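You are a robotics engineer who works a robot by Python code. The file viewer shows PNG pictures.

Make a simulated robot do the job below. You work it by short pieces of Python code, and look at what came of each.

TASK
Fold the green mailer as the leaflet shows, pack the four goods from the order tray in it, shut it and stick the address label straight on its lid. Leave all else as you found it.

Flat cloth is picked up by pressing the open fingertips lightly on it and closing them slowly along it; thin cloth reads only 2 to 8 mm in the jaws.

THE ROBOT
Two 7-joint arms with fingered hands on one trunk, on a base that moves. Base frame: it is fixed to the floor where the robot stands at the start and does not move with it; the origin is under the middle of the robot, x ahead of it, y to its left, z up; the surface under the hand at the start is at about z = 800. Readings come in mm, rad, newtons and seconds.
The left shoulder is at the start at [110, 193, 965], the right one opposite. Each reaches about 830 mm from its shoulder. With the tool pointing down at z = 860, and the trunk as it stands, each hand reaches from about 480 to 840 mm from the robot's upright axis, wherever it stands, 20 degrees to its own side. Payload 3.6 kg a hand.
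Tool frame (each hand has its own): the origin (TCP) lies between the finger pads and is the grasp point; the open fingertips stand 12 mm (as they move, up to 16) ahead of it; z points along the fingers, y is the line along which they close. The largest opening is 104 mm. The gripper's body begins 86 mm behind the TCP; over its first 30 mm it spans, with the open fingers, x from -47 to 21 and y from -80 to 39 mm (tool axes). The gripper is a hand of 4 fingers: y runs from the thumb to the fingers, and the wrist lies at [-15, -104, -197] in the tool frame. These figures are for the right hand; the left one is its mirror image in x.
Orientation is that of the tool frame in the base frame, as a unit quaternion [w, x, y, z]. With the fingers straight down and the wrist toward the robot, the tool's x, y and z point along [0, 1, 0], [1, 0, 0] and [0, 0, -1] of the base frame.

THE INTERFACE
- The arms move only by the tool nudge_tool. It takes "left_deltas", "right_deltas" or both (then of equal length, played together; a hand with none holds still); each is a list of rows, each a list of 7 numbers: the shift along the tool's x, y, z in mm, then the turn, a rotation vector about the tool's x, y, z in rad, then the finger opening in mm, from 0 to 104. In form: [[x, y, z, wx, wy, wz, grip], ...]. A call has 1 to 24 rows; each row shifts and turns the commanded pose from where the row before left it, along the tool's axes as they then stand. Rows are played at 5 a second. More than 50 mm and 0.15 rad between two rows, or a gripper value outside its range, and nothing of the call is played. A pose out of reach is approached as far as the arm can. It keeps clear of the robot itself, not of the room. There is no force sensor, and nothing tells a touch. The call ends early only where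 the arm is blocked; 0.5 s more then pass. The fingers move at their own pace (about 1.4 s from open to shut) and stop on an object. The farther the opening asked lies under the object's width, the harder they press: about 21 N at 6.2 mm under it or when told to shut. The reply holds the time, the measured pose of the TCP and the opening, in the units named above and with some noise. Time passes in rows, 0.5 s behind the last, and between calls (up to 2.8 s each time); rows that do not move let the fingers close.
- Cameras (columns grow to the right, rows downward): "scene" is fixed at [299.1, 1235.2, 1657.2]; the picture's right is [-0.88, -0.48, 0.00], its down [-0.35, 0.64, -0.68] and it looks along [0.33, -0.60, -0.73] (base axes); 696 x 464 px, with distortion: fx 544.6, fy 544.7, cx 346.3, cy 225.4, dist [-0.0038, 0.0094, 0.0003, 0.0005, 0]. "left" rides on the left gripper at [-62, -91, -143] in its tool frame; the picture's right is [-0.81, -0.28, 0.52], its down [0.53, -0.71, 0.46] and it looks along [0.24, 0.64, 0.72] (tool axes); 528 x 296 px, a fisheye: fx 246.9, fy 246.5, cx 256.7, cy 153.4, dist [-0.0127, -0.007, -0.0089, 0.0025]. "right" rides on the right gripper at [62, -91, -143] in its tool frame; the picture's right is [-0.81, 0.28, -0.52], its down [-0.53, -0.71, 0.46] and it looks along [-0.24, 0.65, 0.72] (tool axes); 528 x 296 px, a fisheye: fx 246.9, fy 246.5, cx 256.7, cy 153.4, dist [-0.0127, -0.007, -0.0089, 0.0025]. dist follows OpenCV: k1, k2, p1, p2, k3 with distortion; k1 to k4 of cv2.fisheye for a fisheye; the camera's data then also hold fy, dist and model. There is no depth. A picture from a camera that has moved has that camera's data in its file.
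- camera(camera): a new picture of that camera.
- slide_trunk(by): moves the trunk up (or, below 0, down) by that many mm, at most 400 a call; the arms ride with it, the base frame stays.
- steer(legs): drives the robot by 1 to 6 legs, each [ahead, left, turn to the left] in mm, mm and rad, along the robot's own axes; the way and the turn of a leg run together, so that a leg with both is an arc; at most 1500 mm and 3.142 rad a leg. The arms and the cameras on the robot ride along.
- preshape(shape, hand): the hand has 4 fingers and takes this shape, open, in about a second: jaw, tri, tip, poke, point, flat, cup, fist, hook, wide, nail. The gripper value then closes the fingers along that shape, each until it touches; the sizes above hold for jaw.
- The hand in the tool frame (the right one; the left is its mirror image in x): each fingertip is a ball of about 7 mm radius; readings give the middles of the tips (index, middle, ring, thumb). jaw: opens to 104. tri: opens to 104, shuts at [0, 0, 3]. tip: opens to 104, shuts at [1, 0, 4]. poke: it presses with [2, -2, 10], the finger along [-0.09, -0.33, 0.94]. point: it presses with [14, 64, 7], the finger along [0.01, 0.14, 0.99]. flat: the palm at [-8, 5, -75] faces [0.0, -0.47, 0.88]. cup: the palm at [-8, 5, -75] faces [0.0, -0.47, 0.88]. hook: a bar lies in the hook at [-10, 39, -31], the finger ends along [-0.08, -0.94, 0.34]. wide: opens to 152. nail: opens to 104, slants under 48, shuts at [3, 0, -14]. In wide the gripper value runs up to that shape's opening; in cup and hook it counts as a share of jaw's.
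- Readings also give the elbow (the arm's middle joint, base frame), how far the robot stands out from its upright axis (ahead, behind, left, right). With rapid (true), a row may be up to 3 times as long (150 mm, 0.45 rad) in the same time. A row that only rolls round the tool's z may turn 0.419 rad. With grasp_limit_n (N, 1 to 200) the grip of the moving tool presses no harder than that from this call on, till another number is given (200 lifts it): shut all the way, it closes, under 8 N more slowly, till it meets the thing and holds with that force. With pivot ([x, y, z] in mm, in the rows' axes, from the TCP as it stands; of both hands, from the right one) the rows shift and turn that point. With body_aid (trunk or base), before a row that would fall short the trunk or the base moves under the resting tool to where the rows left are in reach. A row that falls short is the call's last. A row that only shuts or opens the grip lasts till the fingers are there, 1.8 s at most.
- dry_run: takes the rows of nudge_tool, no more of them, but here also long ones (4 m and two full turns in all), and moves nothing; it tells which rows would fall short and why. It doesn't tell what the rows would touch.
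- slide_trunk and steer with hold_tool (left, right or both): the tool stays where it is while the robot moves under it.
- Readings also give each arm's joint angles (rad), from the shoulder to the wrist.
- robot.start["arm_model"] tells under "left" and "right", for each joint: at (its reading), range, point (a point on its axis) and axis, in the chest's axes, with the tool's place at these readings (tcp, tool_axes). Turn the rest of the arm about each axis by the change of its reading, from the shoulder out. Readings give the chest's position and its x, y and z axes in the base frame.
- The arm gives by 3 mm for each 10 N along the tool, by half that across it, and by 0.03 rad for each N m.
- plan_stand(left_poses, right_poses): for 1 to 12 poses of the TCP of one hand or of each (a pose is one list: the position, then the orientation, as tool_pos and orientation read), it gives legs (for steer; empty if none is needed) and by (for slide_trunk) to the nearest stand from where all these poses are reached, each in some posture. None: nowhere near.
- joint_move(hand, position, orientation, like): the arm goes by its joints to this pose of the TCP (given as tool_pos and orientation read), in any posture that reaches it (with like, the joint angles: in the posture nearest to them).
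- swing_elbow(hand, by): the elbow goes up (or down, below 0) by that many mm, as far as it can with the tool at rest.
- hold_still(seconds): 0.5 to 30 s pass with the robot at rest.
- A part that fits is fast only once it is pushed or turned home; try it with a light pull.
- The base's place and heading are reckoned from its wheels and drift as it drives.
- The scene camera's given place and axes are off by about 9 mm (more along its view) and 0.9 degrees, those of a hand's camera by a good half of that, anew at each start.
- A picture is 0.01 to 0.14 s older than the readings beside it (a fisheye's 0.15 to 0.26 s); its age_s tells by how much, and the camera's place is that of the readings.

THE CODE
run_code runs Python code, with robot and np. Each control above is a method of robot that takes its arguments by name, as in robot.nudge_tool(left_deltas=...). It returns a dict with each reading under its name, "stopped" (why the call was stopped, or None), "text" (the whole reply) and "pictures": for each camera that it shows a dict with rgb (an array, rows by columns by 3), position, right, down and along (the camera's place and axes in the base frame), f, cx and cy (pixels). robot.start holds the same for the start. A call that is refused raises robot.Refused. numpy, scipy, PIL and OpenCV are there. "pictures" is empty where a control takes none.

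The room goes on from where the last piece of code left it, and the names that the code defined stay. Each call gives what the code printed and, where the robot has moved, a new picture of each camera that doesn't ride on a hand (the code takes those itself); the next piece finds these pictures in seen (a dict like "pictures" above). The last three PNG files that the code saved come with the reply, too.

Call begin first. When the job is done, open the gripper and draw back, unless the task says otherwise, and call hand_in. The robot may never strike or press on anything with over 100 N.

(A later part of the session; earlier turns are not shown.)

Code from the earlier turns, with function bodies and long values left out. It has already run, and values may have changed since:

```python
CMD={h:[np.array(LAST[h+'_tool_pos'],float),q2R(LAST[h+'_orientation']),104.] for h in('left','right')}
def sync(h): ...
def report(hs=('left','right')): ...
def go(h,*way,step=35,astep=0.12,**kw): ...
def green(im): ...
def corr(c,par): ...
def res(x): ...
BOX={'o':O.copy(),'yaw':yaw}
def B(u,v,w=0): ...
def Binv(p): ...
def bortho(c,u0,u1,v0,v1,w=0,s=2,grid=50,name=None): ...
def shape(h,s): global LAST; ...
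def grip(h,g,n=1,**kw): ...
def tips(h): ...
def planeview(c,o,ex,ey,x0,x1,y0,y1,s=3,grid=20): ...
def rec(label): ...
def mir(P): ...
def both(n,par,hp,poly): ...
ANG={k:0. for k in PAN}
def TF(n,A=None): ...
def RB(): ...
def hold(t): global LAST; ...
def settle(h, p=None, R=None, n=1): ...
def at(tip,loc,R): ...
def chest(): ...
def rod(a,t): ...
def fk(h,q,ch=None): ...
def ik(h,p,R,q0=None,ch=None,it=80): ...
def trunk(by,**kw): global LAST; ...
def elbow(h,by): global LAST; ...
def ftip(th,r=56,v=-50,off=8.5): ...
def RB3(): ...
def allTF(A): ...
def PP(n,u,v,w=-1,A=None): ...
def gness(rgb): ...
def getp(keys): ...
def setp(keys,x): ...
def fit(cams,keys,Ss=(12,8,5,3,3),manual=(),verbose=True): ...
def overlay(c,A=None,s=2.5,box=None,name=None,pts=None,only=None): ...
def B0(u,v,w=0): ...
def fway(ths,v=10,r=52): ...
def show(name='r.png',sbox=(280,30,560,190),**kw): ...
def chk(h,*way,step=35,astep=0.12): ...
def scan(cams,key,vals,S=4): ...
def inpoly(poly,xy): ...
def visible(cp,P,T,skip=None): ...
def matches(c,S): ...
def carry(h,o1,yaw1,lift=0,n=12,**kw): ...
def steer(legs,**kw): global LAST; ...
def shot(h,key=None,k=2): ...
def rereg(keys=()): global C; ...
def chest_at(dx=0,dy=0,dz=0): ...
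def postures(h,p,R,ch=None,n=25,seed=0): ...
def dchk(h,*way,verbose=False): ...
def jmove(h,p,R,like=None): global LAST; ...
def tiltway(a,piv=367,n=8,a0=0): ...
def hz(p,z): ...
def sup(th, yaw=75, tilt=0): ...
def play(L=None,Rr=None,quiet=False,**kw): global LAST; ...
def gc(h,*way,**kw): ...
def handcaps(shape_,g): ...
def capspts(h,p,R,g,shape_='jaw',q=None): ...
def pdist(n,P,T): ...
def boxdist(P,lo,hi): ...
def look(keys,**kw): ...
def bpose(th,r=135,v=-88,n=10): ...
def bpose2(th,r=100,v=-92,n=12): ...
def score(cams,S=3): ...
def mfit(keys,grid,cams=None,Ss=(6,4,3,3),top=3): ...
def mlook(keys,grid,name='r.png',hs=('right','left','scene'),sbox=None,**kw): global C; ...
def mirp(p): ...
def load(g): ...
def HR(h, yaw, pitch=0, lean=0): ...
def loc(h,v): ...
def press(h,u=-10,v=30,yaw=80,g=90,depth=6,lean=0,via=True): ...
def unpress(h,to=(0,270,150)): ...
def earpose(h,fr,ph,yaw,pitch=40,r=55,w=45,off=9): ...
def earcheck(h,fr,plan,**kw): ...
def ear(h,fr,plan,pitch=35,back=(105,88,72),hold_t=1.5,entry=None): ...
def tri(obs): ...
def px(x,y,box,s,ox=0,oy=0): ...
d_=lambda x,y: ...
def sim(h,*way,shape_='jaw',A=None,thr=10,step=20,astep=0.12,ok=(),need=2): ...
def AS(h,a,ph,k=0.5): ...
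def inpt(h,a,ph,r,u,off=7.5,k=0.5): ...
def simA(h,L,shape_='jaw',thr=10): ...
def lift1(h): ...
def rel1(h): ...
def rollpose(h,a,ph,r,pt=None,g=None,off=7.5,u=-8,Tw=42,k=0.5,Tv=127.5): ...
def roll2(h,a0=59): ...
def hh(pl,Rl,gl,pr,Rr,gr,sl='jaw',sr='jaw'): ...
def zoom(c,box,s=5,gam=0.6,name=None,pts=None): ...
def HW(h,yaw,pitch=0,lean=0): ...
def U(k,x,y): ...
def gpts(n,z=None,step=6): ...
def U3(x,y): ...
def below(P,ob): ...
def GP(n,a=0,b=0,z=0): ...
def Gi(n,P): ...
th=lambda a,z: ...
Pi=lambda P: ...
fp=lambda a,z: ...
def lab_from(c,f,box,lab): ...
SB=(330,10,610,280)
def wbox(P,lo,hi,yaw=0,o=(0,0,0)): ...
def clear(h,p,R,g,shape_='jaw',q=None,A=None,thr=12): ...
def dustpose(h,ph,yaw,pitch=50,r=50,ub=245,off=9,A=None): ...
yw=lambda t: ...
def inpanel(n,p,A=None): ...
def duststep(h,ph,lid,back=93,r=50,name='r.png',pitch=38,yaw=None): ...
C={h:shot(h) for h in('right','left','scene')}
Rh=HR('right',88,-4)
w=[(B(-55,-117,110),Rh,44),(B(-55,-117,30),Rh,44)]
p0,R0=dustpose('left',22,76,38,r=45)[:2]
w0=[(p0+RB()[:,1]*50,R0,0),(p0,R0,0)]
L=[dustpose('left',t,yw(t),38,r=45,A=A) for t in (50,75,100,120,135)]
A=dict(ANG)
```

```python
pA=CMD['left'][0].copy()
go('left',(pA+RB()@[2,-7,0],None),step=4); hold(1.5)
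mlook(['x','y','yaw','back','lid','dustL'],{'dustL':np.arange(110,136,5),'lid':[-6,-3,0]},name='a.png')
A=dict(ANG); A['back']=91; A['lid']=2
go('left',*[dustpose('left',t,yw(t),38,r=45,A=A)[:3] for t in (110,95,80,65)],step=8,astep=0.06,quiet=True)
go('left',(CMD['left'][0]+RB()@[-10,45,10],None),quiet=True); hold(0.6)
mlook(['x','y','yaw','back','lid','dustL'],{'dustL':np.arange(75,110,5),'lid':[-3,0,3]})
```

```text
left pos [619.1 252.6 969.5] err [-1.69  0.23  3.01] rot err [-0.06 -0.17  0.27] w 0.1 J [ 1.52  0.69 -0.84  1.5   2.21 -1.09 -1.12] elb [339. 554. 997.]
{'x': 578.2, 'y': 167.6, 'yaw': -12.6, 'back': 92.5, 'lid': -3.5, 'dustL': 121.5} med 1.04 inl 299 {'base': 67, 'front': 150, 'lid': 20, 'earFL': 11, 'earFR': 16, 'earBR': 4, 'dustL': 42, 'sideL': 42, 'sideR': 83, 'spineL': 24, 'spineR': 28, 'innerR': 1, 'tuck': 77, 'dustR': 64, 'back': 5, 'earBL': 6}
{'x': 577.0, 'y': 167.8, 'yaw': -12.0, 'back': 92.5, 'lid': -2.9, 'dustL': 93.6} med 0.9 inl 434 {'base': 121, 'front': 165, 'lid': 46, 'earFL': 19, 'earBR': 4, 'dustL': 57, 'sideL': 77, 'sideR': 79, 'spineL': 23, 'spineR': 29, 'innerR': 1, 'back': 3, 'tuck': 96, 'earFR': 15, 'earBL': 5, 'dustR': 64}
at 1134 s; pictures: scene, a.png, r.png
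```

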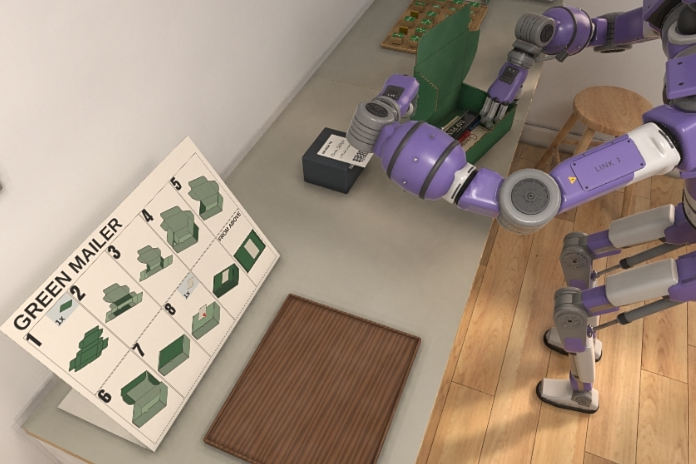

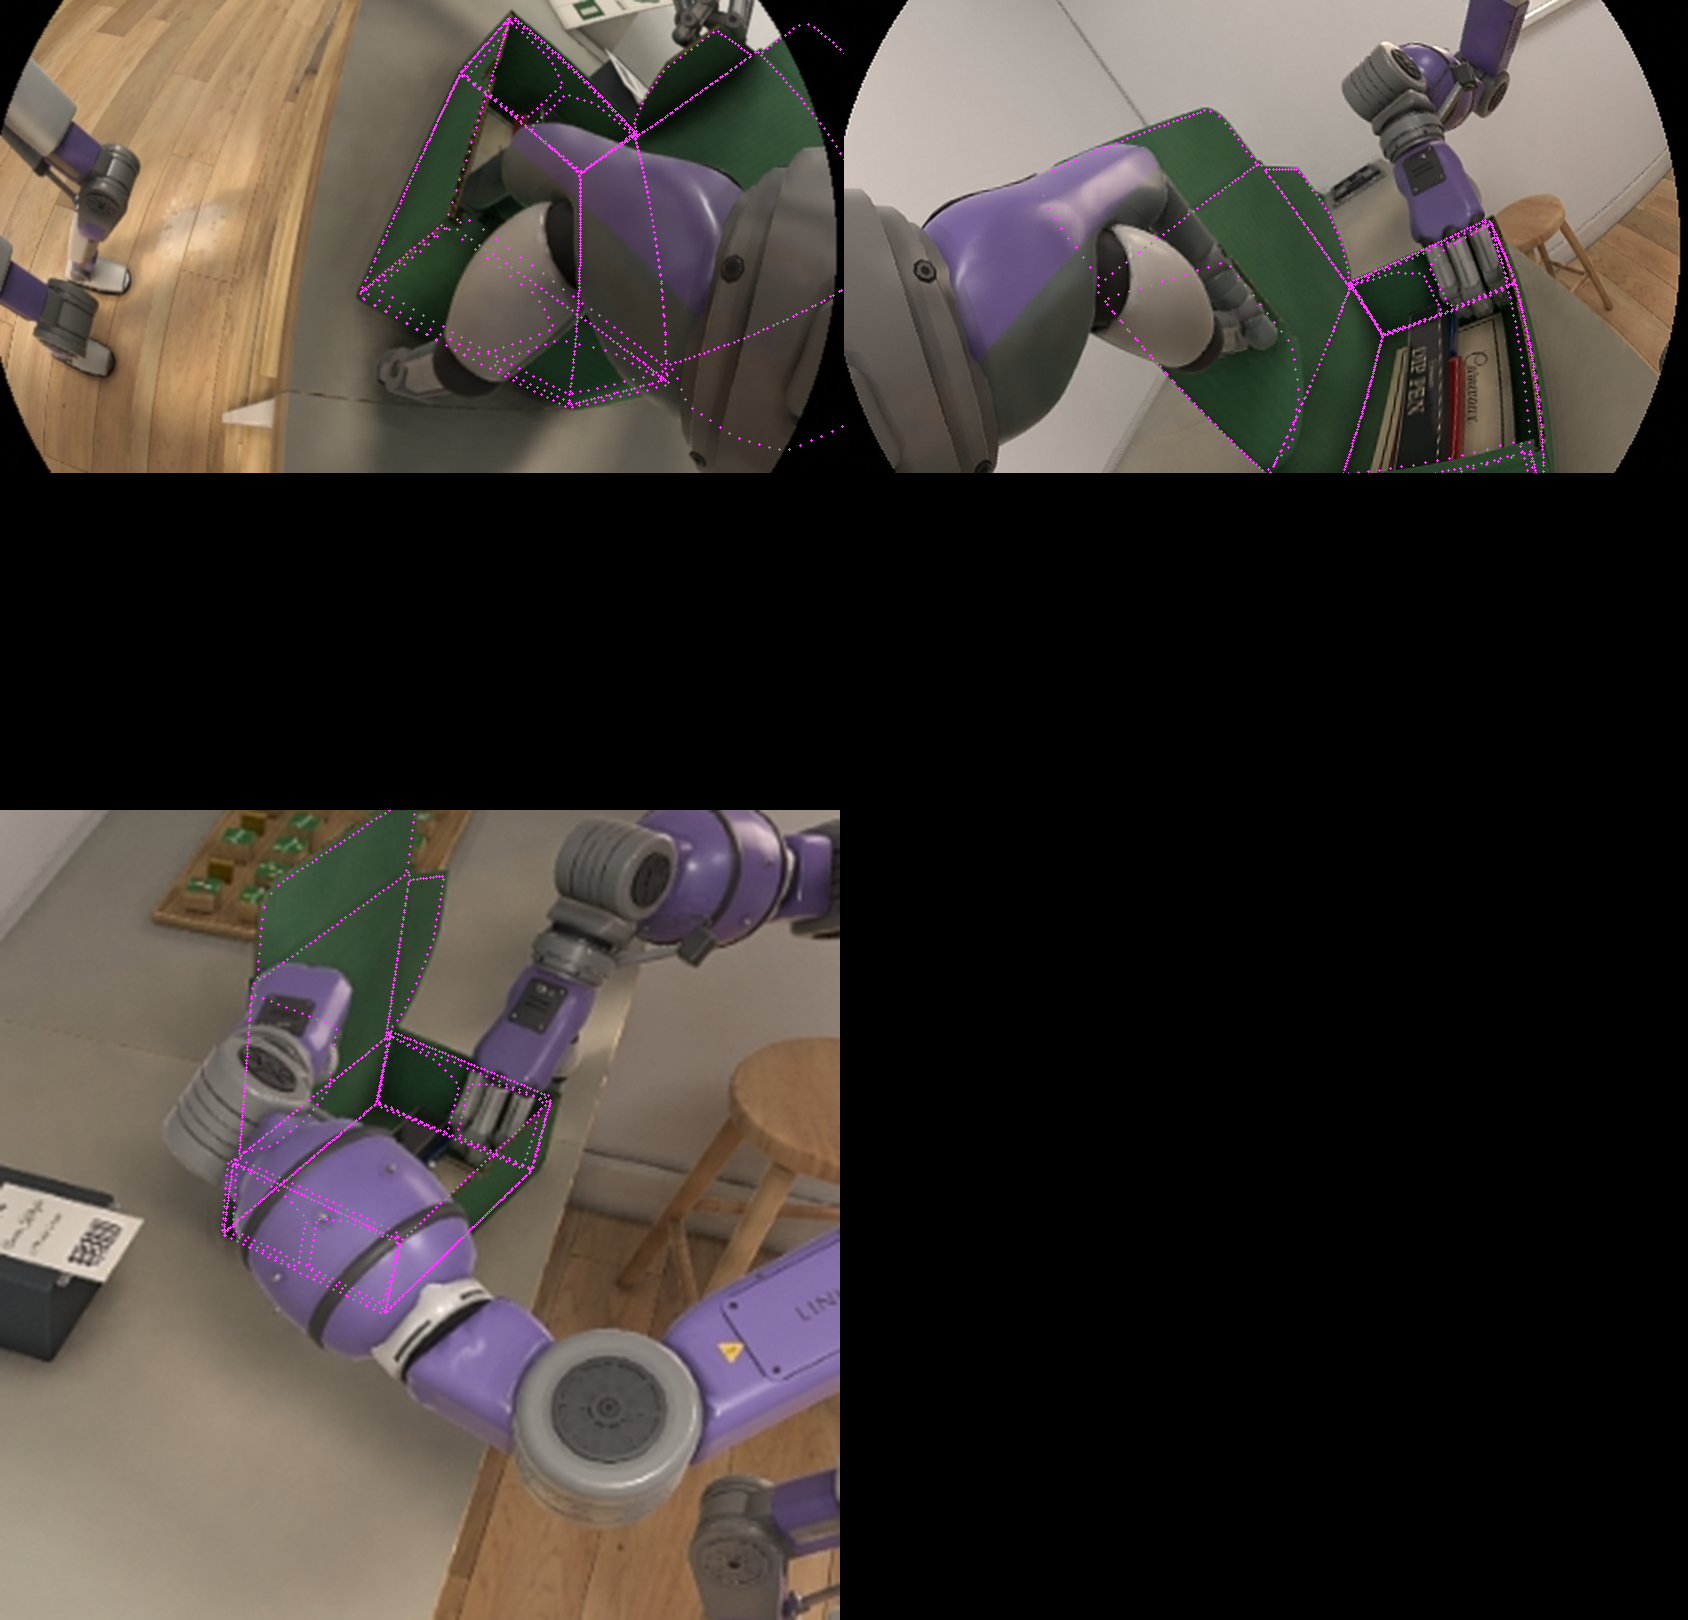

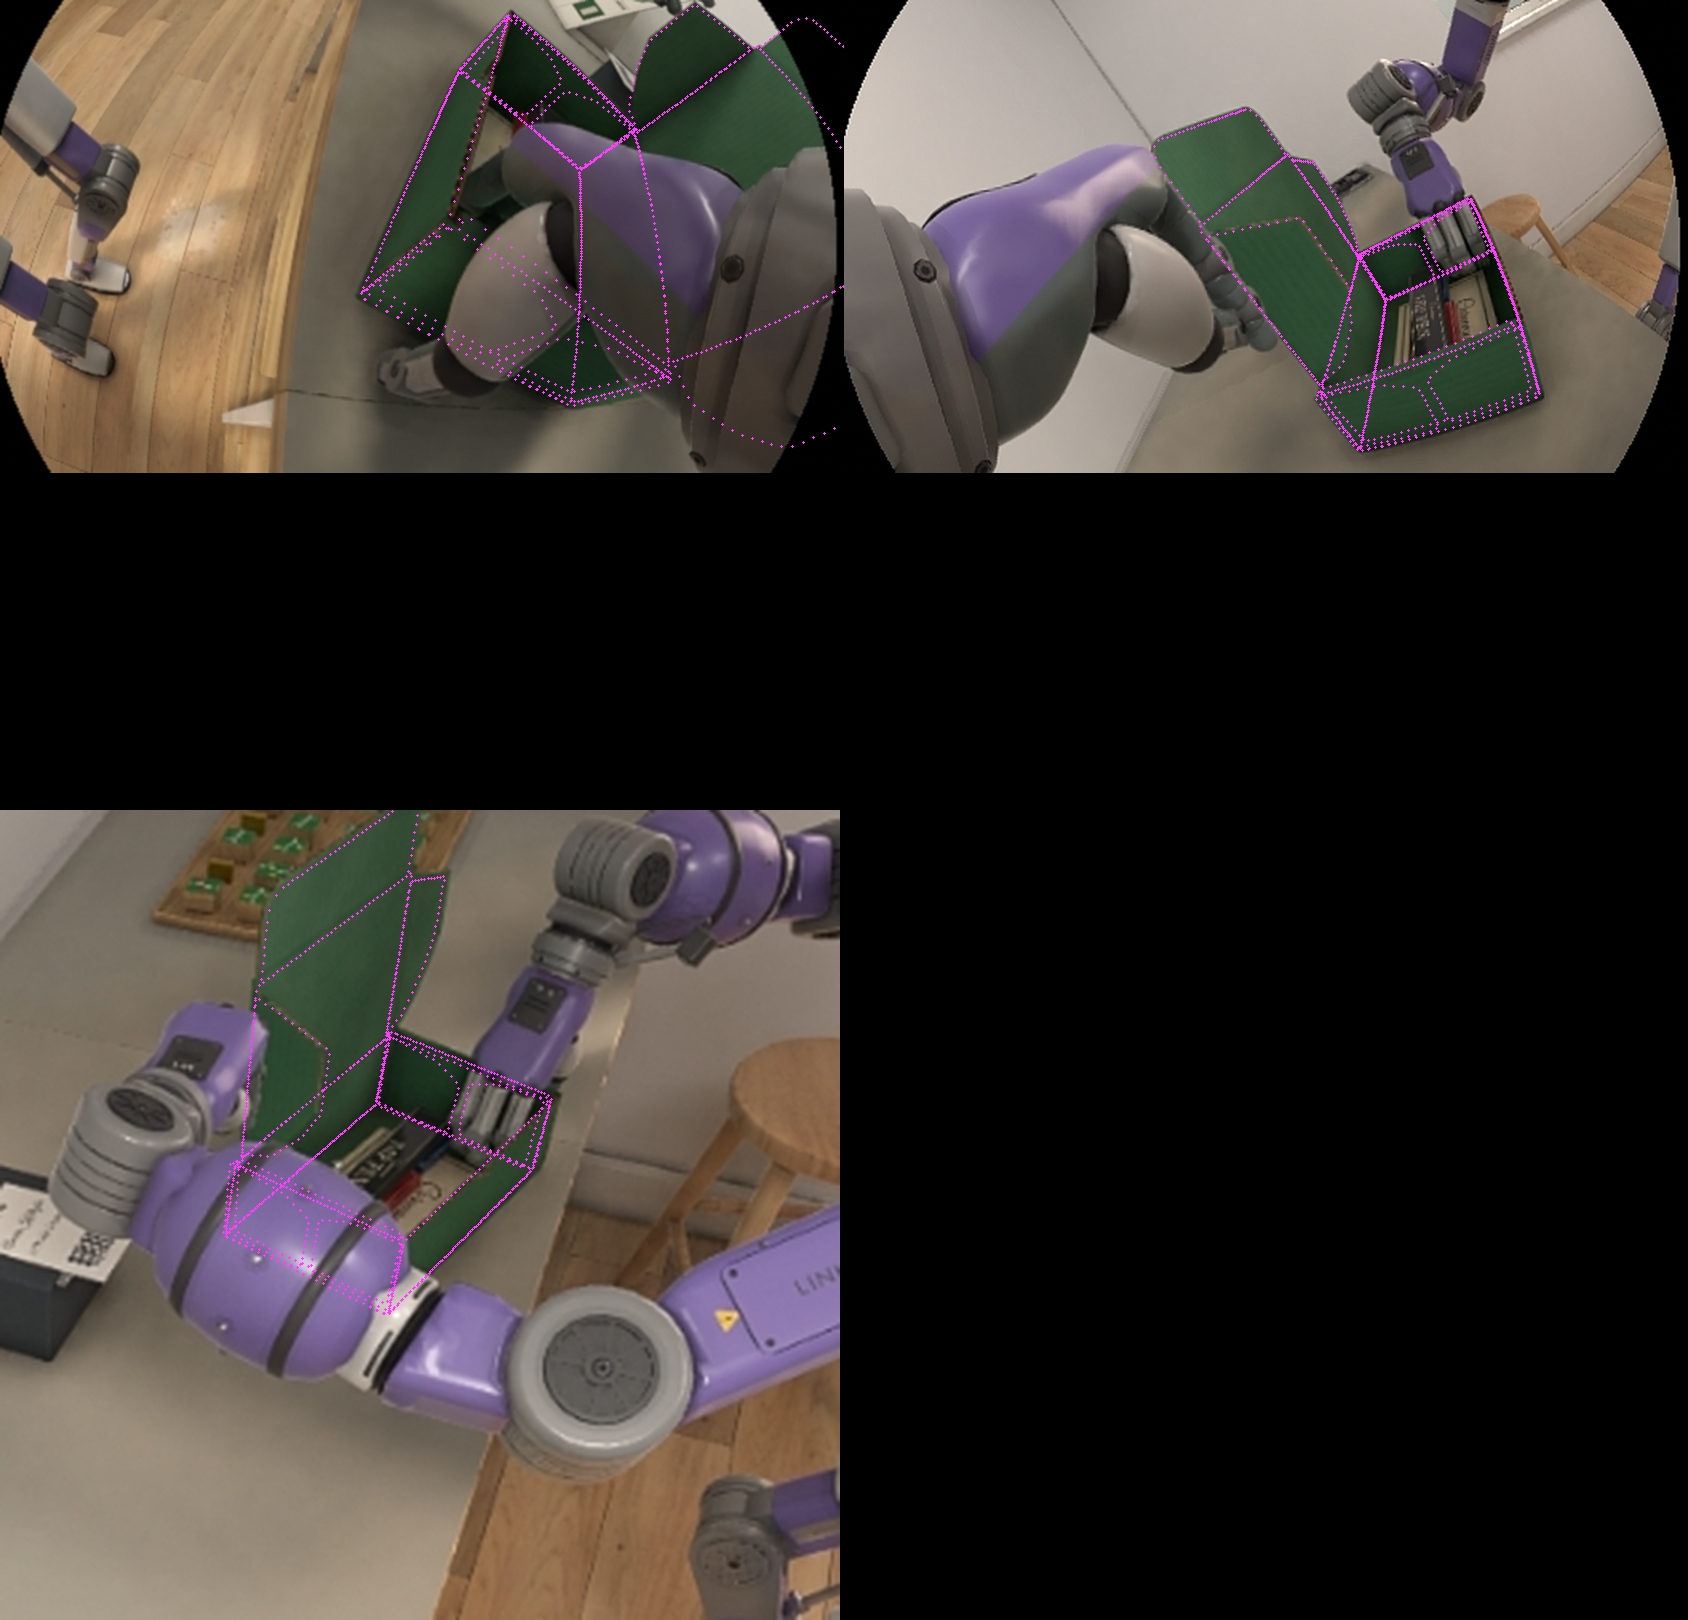

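```python
go('right',(CMD['right'][0]+[0,0,20],None),step=7,quiet=True); sync('right'); CMD['right'][2]=44
go('right',(B(-55,-117,115),None),quiet=True)
wr=[(B(-20,-215,165),HR('right',78,30),44)]; sim('right',*wr); gc('right',*wr)
wl=[(B(-30,200,160),HR('left',80,20),0)]; sim('left',*wl,shape_='tip'); gc('left',*wl,quiet=True)
shape('left','jaw'); grip('left',44); shape('right','tip'); grip('right',0); hold(0.7)
Rh=HR('left',84,-4)
w=[(B(-55,117,120),Rh,44),(B(-55,117,30),Rh,44)]
sim('left',*w,need=0); print(dchk('left',*w))
A=dict(ANG); A['back']=92; A['lid']=4
plan=[(-20,86),(20,82),(60,76),(90,72),(140,70)]
p0,R0=dustpose('right',-22,86,38,r=45)[:2]
w0=[(p0-RB()[:,1]*60,R0,0),(p0,R0,0)]
sim('right',*w0,shape_='tip')
L=[dustpose('right',t,yw(t),38,r=45,A=dict(A,lid=l)) for t,l in ((0,10),(30,14),(50,12),(75,8),(100,4),(128,2))]
print(dchk('right',*w0,*[l[:3] for l in L]))
mlook(['x','y','yaw','back','lid','dustL','dustR'],{})
```

```text
right clear {}
right pos [512.5 -35.6 967.6] err [-0.15  2.74  0.3 ] rot err [-0.03 -0.01 -0.  ] w 44.7 J [ 0.33  0.88  0.56  2.26  1.86 -1.22 -0.63] elb [ 217. -292.  935.]
left clear {}
left clear {}
True
right clear {('dustR', 'f0'): (9, 8)}
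True
{'x': 575.1, 'y': 164.2, 'yaw': -12.3, 'back': 88.9, 'lid': 0.9, 'dustL': 84.1, 'dustR': -0.4} med 0.54 inl 612 {'base': 142, 'front': 178, 'back': 5, 'lid': 16, 'tuck': 116, 'earFL': 16, 'earFR': 23, 'earBR': 11, 'dustL': 36, 'dustR': 71, 'sideL': 52, 'sideR': 111, 'spineL': 21, 'innerL': 1, 'spineR': 48, 'innerR': 1}
at 1152 s; pictures: scene, r.png
```

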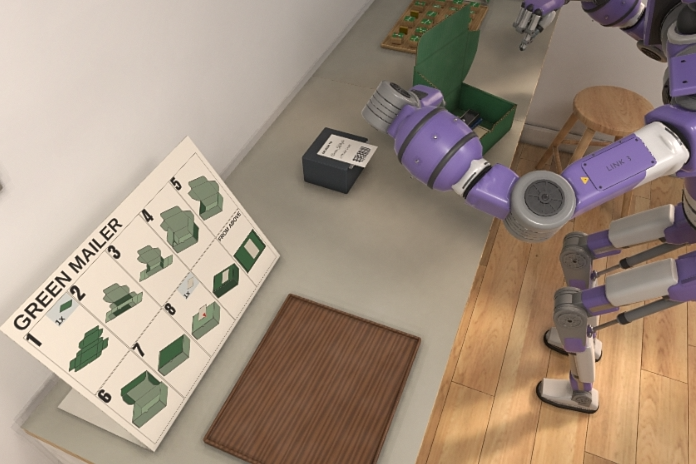

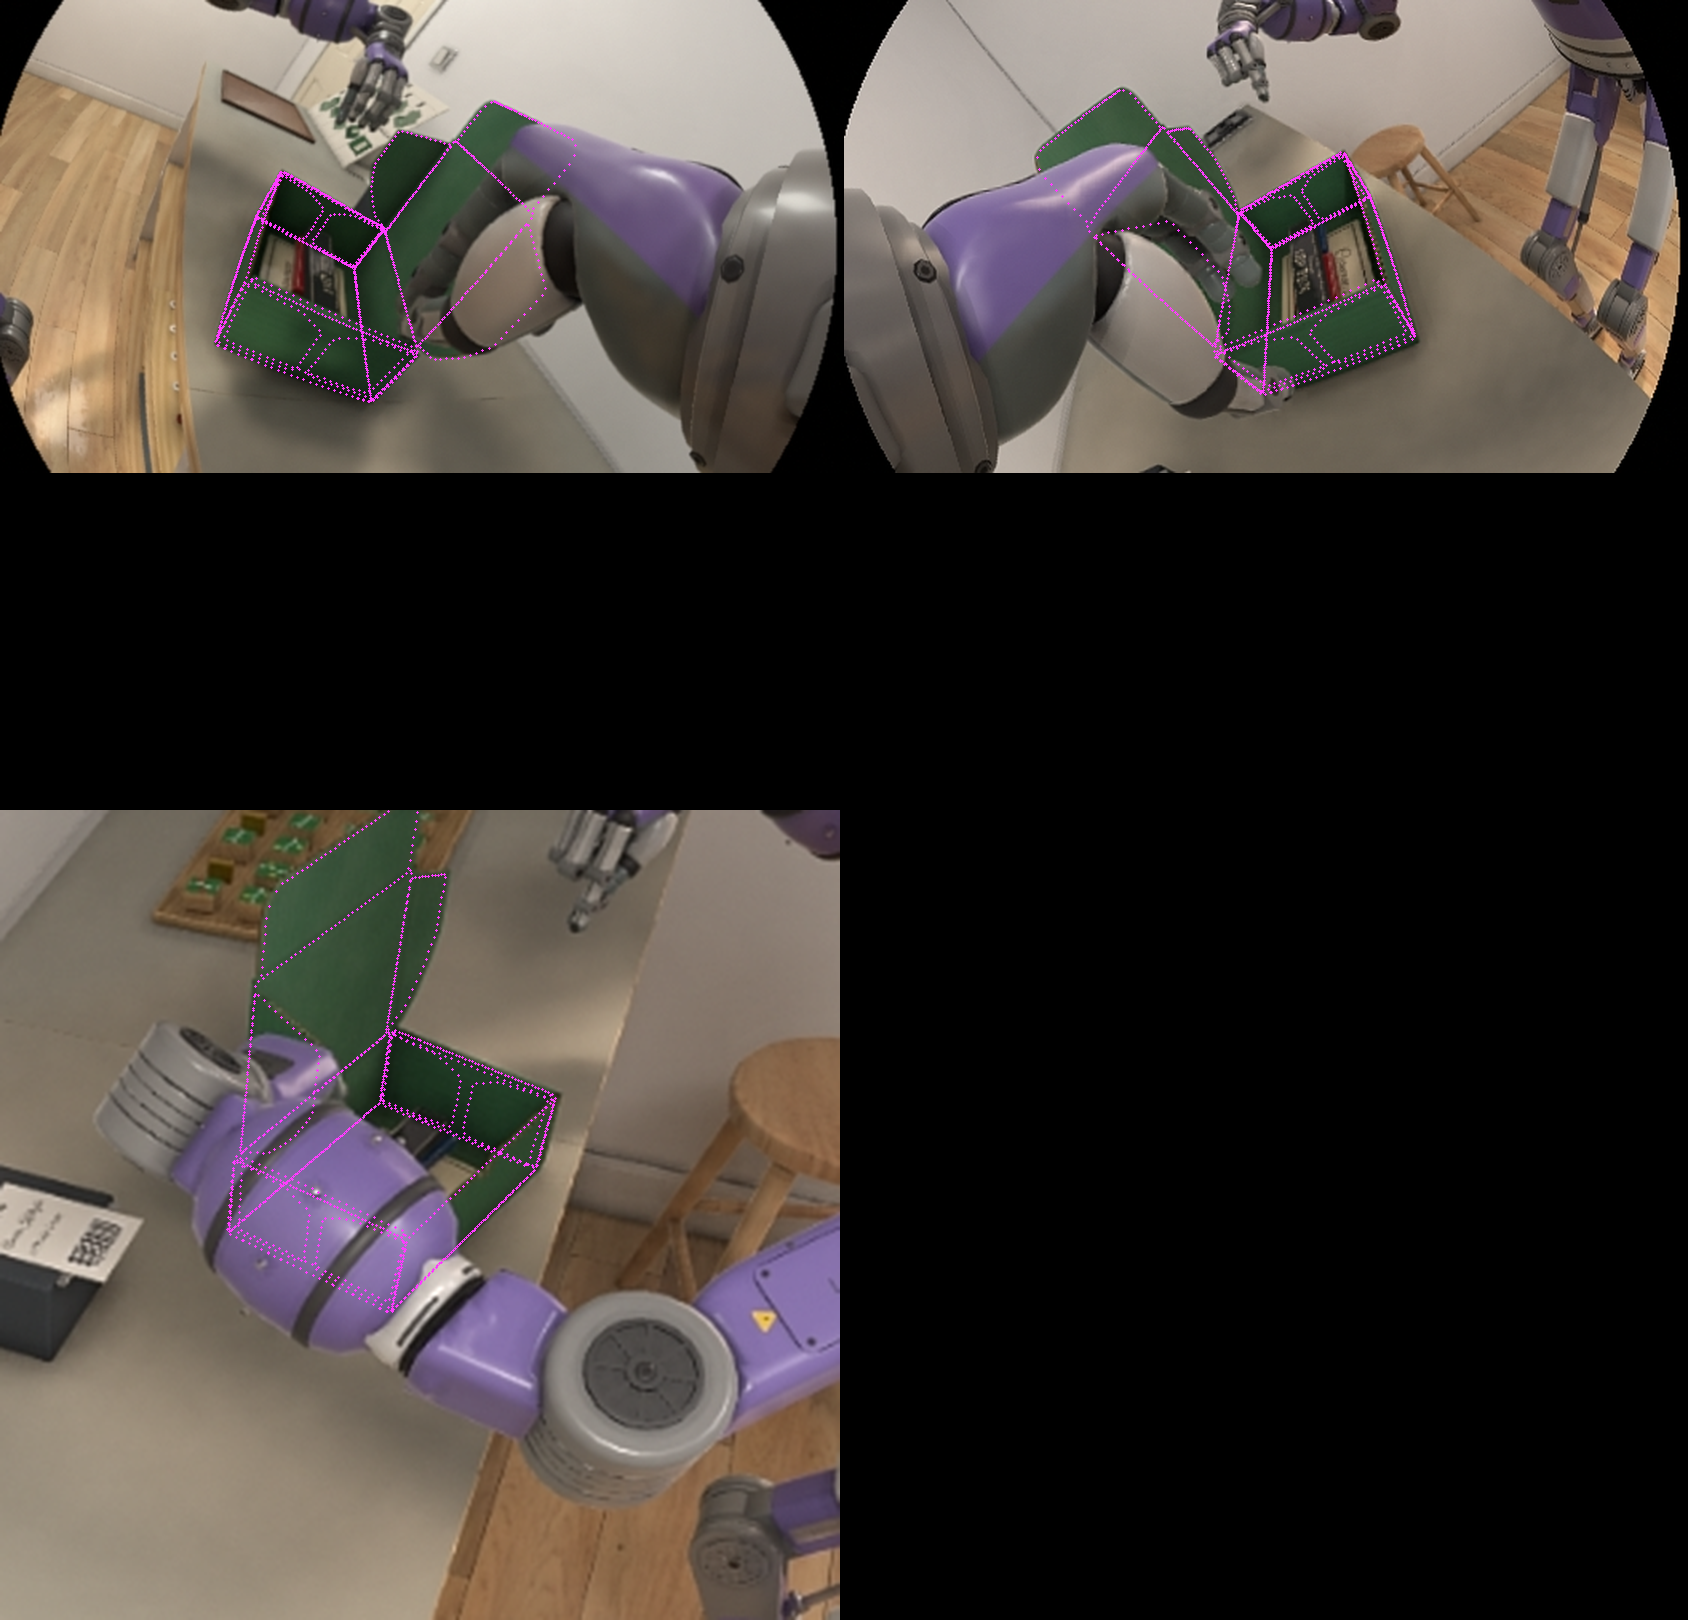

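```python
Rh=HR('left',86,-4)
w=[(B(-55,118,120),Rh,44),(B(-55,118,30),Rh,44)]
sim('left',*w,need=0); sync('left'); CMD['left'][2]=44; gc('left',*w,quiet=True); settle('left'); print(Binv(tips('left')))
go('left',(B(-55,118,13.5-6),Rh),step=5); print(Binv(tips('left')))
p0,R0=dustpose('right',-22,86,38,r=45)[:2]
w0=[(p0-RB()[:,1]*60,R0,0),(p0,R0,0)]
sim('right',*w0,shape_='tip'); gc('right',*w0,quiet=True,step=25); settle('right')
A=dict(ANG); A['back']=93
go('right',*[dustpose('right',t,yw(t),38,r=44,A=dict(A,lid=l))[:3] for t,l in ((-5,2),(10,7),(25,11),(40,12),(55,11))],step=8,astep=0.06); hold(0.5)
mlook(['x','y','yaw','back','lid','dustR','dustL'],{'dustR':np.arange(20,70,6),'lid':[4,8,12],'back':[90,94]}); print(inpanel('dustR',tips('right')[[0,3]]))
```

```text
left clear {('front', 't0'): (10, 9), ('front', 'f0'): (10, 9)}
[[-59.02  87.5   26.56]
 [-42.16  90.04  26.6 ]
 [-26.63  89.84  29.85]
 [-57.01 147.61  31.46]]
left pos [546.8 290.3 817. ] err [ 0.22 -0.9   7.2 ] rot err [-0.37 -0.6   0.04] w 43.5 J [ 1.62  0.72 -1.2   1.69  1.69 -1.3  -1.02] elb [ 344.  554. 1013.]
[[-58.24  87.45   8.91]
 [-42.17  91.14   9.87]
 [-25.86  89.74  12.29]
 [-56.12 147.58  13.48]]
right clear {}
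right pos [565.2  17.3 959.4] err [ 0.59  0.02 -0.81] rot err [ 0.2  -0.05 -0.34] w 0.0 J [ 0.51  0.85  0.23  2.18  1.76 -0.98 -0.66] elb [ 252. -277.  923.]
{'x': 571.2, 'y': 161.4, 'yaw': -14.0, 'back': 88.9, 'lid': 14.0, 'dustR': 48.7, 'dustL': 86.6} med 0.68 inl 507 {'base': 56, 'front': 140, 'back': 15, 'lid': 26, 'tuck': 98, 'earFR': 32, 'earBR': 11, 'dustL': 45, 'dustR': 79, 'sideL': 43, 'sideR': 110, 'spineL': 9, 'spineR': 43, 'earBL': 20, 'innerL': 1}
[[ 241.51 -157.91   -5.84]
 [ 241.38 -146.86  -11.76]]
at 1169 s; pictures: scene, r.png
```

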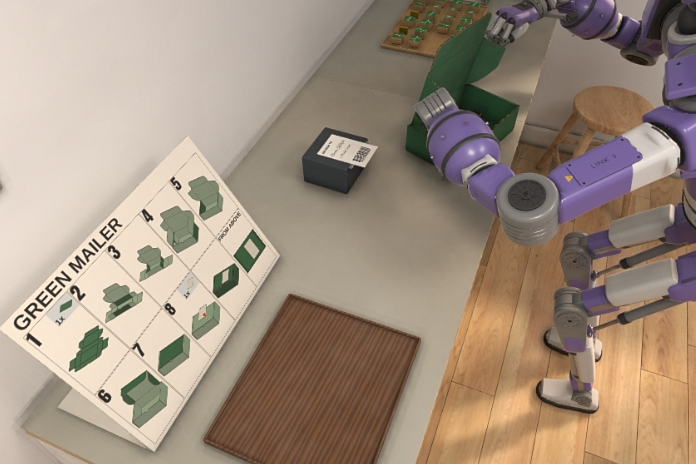

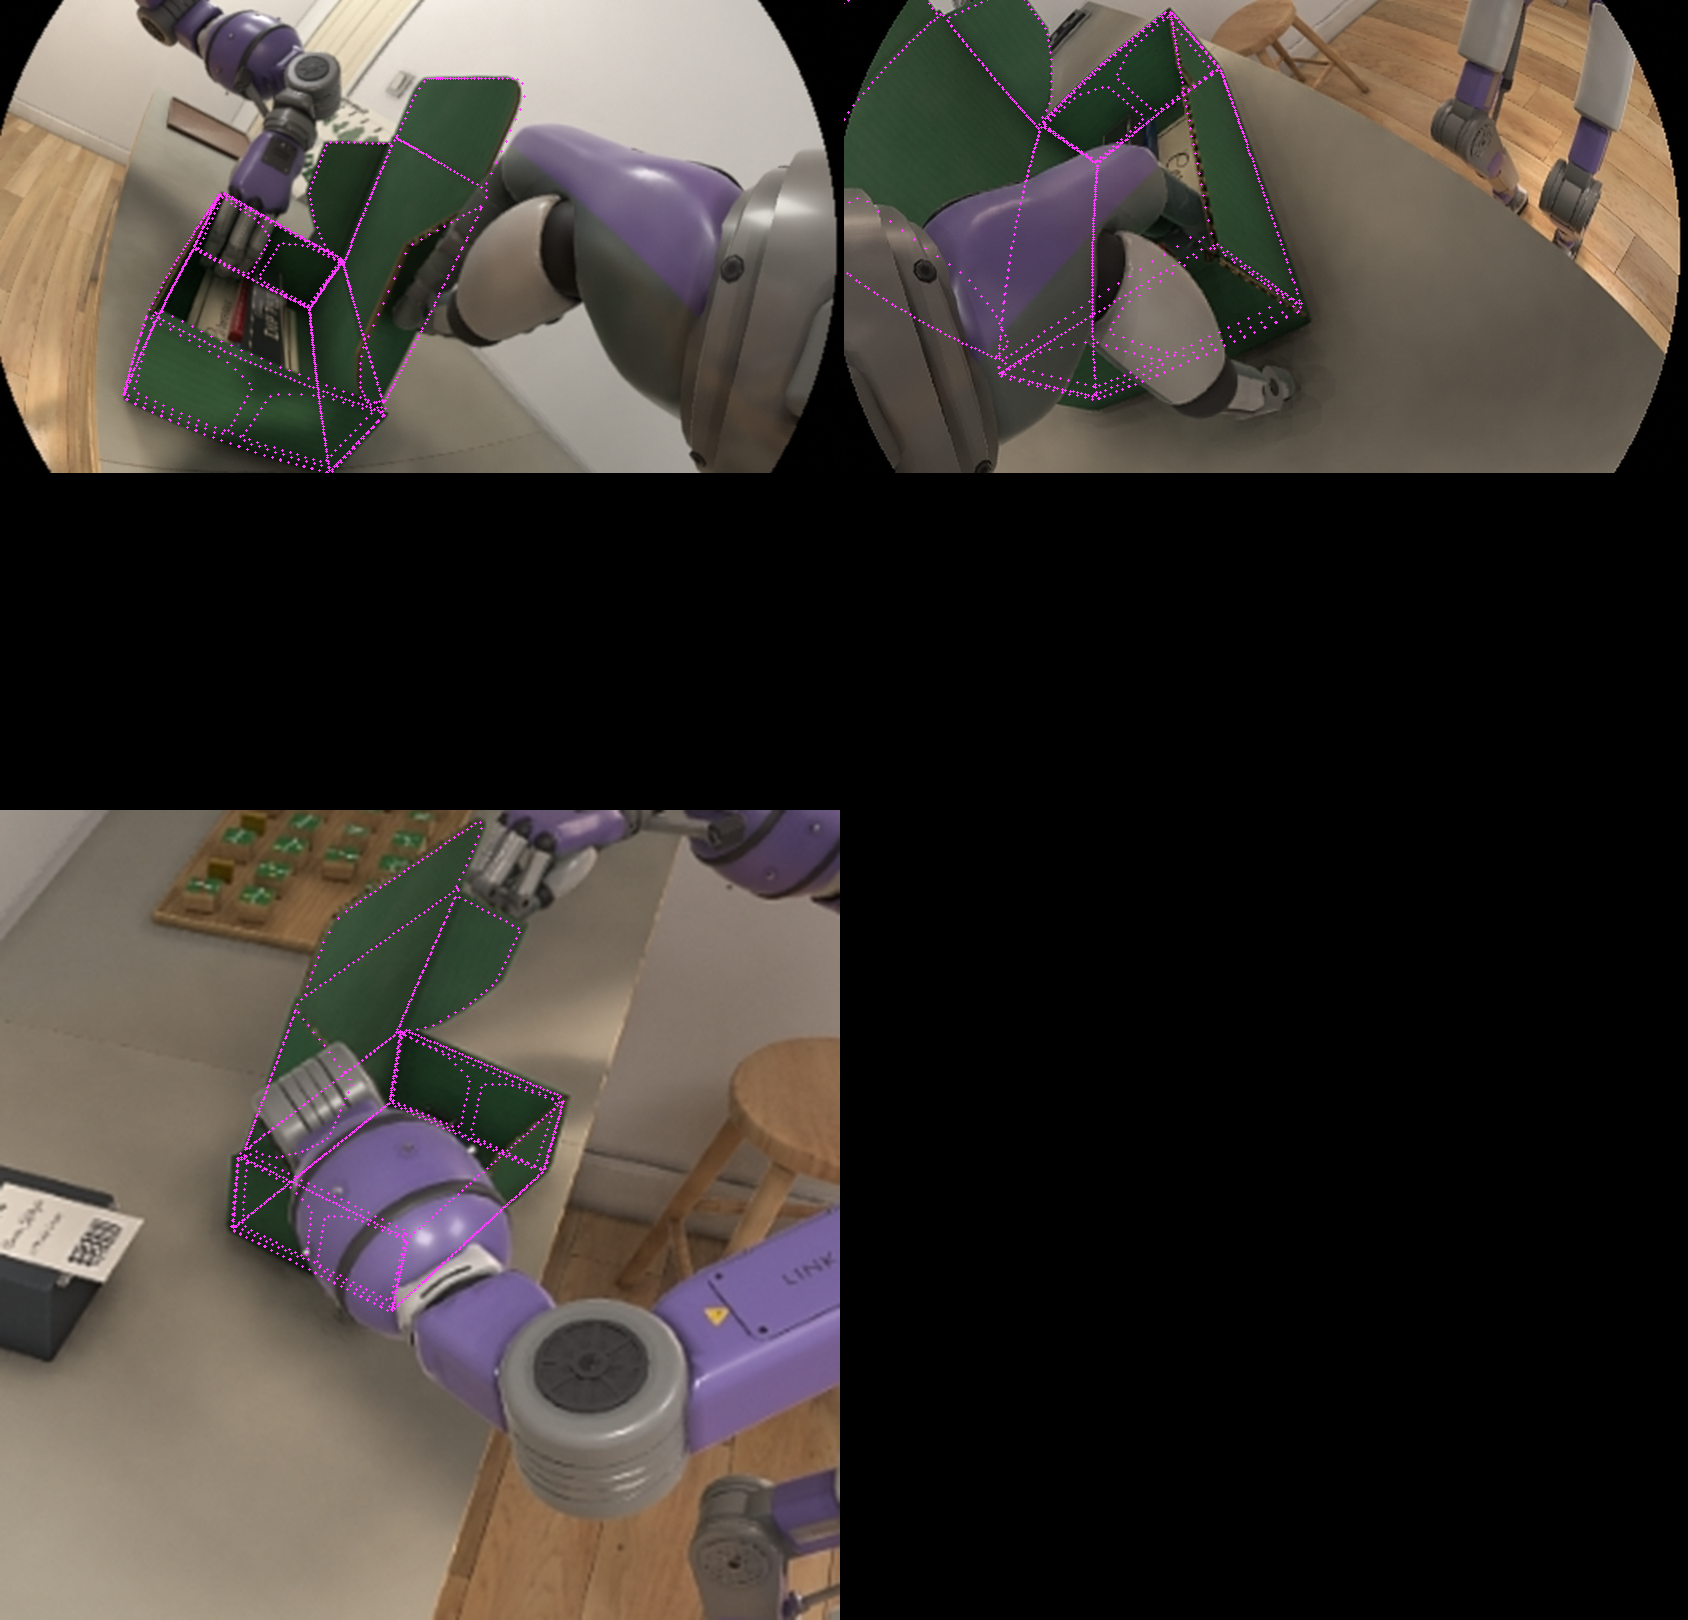

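```python
A=dict(ANG); A['back']=90
W=[dustpose('right',t,yw(t),38,r=44,A=dict(A,lid=l))[:3] for t,l in ((70,12),(85,9),(100,6),(112,3),(122,2))]
assert dchk('right',*W)
go('right',*W,step=8,astep=0.06); hold(0.5)
mlook(['x','y','yaw','back','lid','dustR','dustL'],{'dustR':np.arange(95,135,5),'lid':[-4,0,4,8],'back':[88,92]}); print(inpanel('dustR',tips('right')[[0,3]]))
```

```text
right pos [581.1  59.5 970.2] err [2.55 0.41 1.12] rot err [ 0.63 -0.19 -0.3 ] w 0.0 J [ 0.62  0.85  0.05  2.29  1.41 -0.83 -0.3 ] elb [ 275. -270.  922.]
{'x': 581.1, 'y': 170.3, 'yaw': -10.4, 'back': 92.2, 'lid': 4.3, 'dustR': 97.7, 'dustL': 80.7} med 0.85 inl 409 {'base': 83, 'front': 176, 'lid': 32, 'tuck': 81, 'earFL': 6, 'dustL': 51, 'dustR': 63, 'sideL': 78, 'sideR': 45, 'spineL': 11, 'spineR': 40, 'earFR': 22, 'earBL': 28, 'innerL': 1, 'back': 8}
[[ 248.55 -154.22   -8.8 ]
 [ 249.38 -143.25   -8.72]]
at 1179 s; pictures: scene, r.png
```

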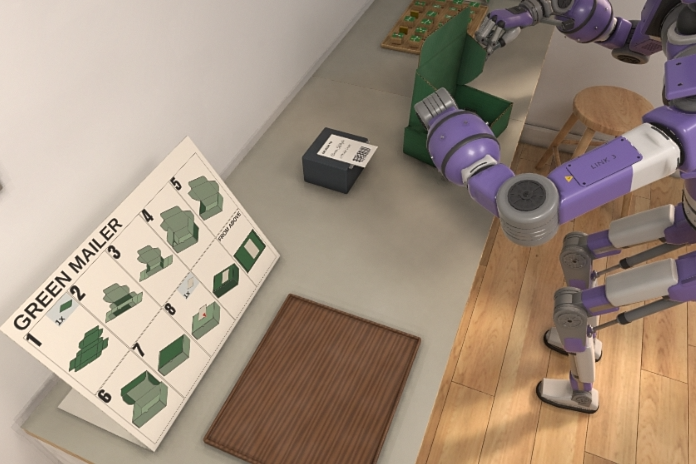

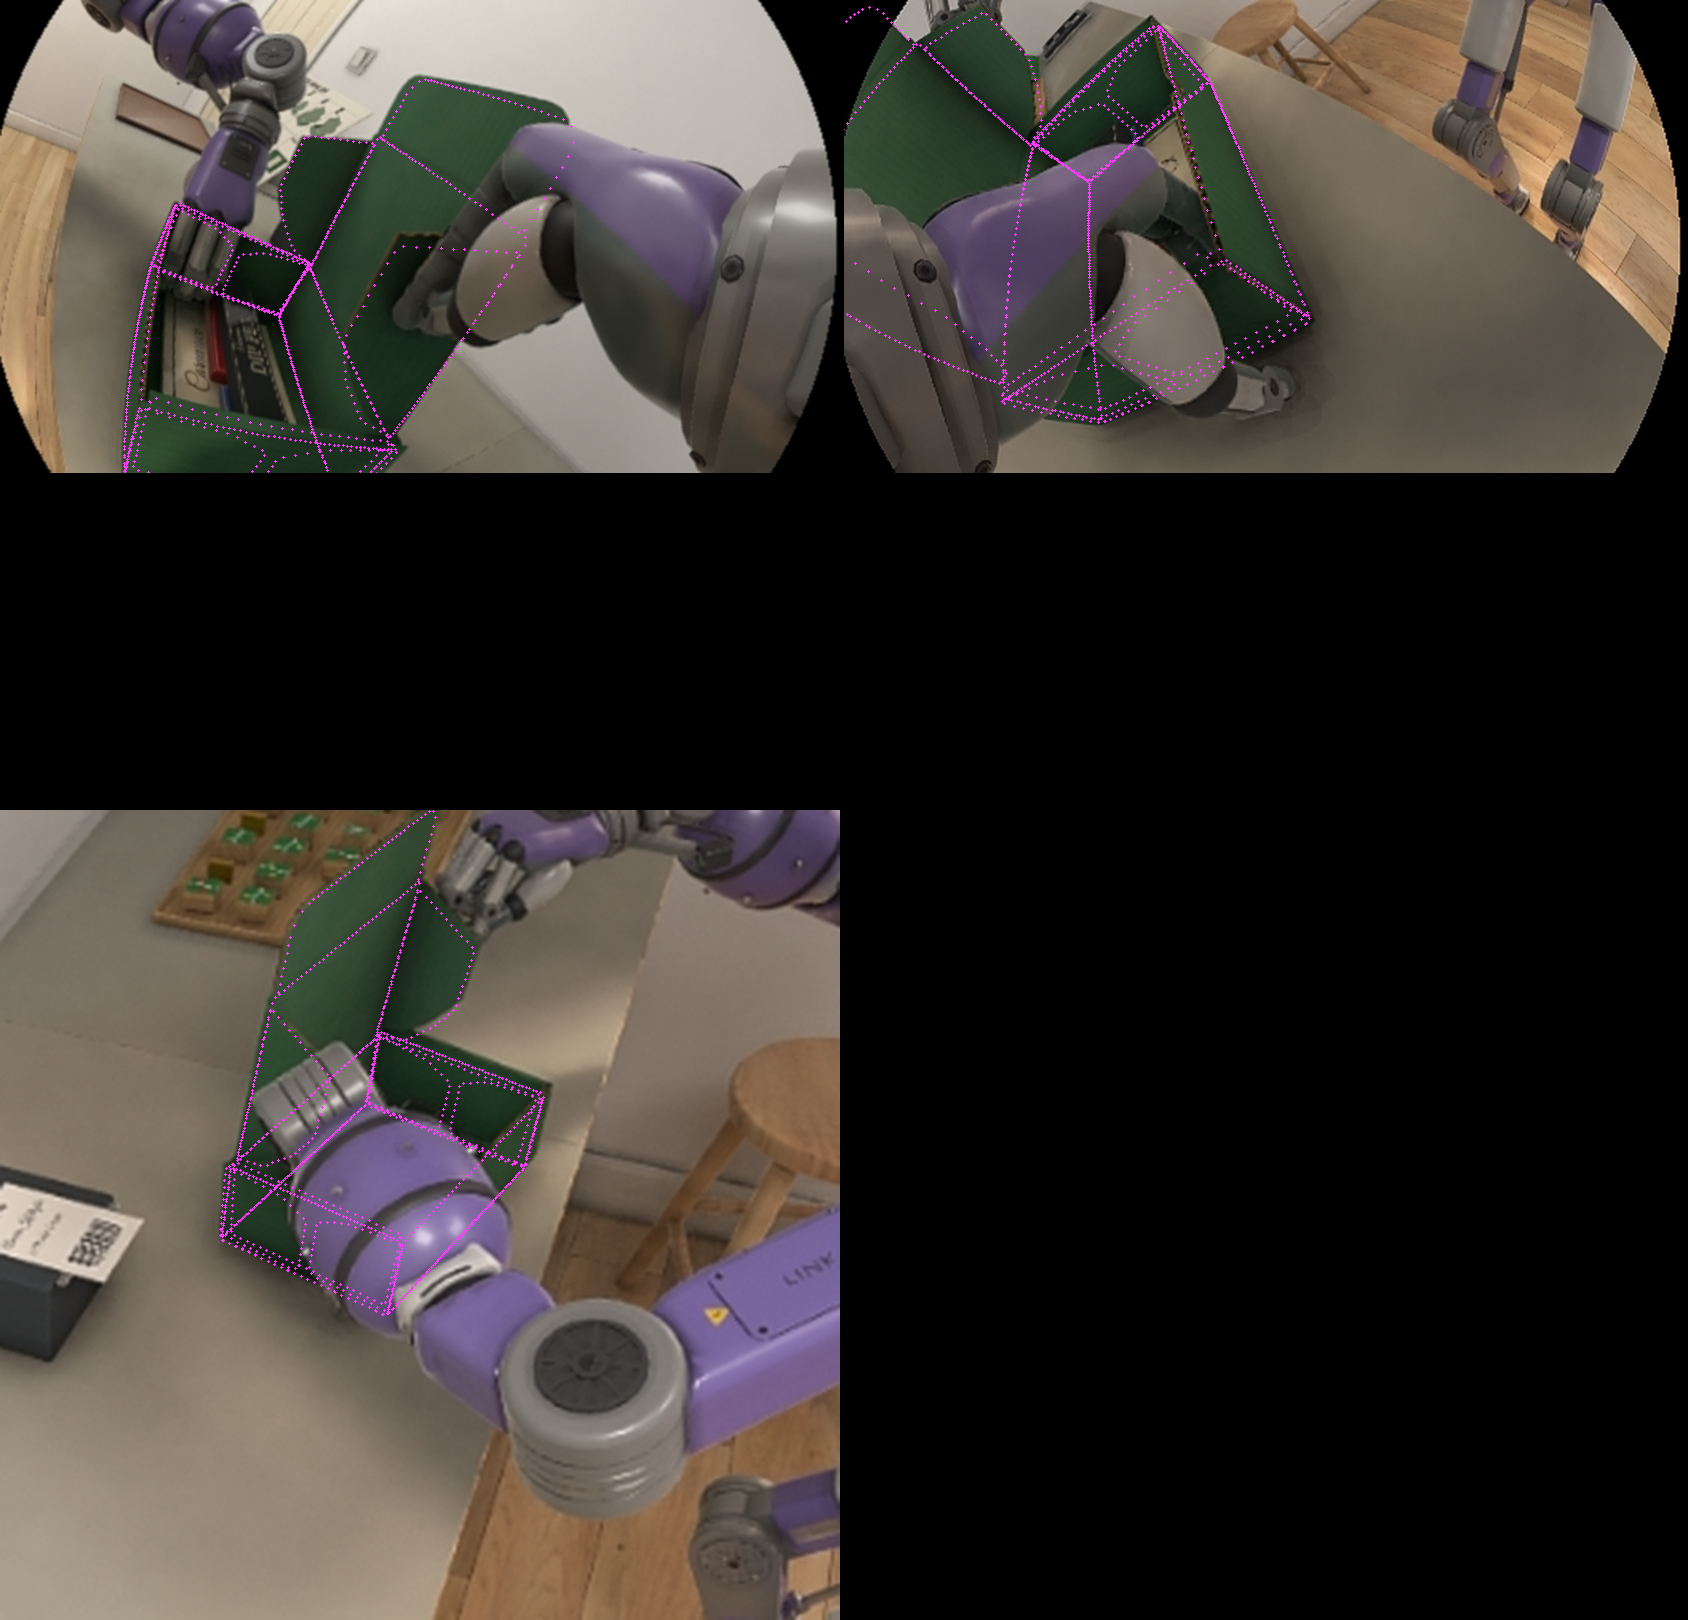

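```python
BOX['tilt']=np.array([-1.5,0.]); BOX['o'][2]=805
fit(list(C.values()),['x','y','z','yaw','tx','ty','back','lid','dustR','dustL']); show('r.png',SB); print(inpanel('dustR',tips('right')[[0,3]])); report()
```

```text
{'x': 580.2, 'y': 168.6, 'z': 806.0, 'yaw': -10.6, 'tx': -2.3, 'ty': -0.2, 'back': 90.7, 'lid': 6.5, 'dustR': 93.8, 'dustL': 85.2} med 0.52 inl 571 {'base': 88, 'front': 173, 'back': 14, 'lid': 34, 'tuck': 89, 'earFL': 7, 'earFR': 22, 'dustL': 52, 'dustR': 79, 'sideL': 77, 'sideR': 70, 'spineL': 11, 'spineR': 41, 'earBL': 28, 'innerL': 2}
[[ 241.06 -154.41  -10.05]
 [ 241.66 -143.44  -10.74]]
left pos [548.  291.7 817.5] err [1.42 0.5  7.7 ] rot err [-0.61 -0.82  0.26] w 44.9 J [ 1.62  0.72 -1.2   1.68  1.69 -1.3  -1.02] elb [ 343.  556. 1016.]
right pos [581.2  59.6 970. ] err [2.65 0.51 0.92] rot err [ 0.63 -0.19 -0.3 ] w 0.0 J [ 0.62  0.85  0.05  2.29  1.41 -0.83 -0.3 ] elb [ 275. -270.  922.]
at 1179 s; pictures: r.png
```

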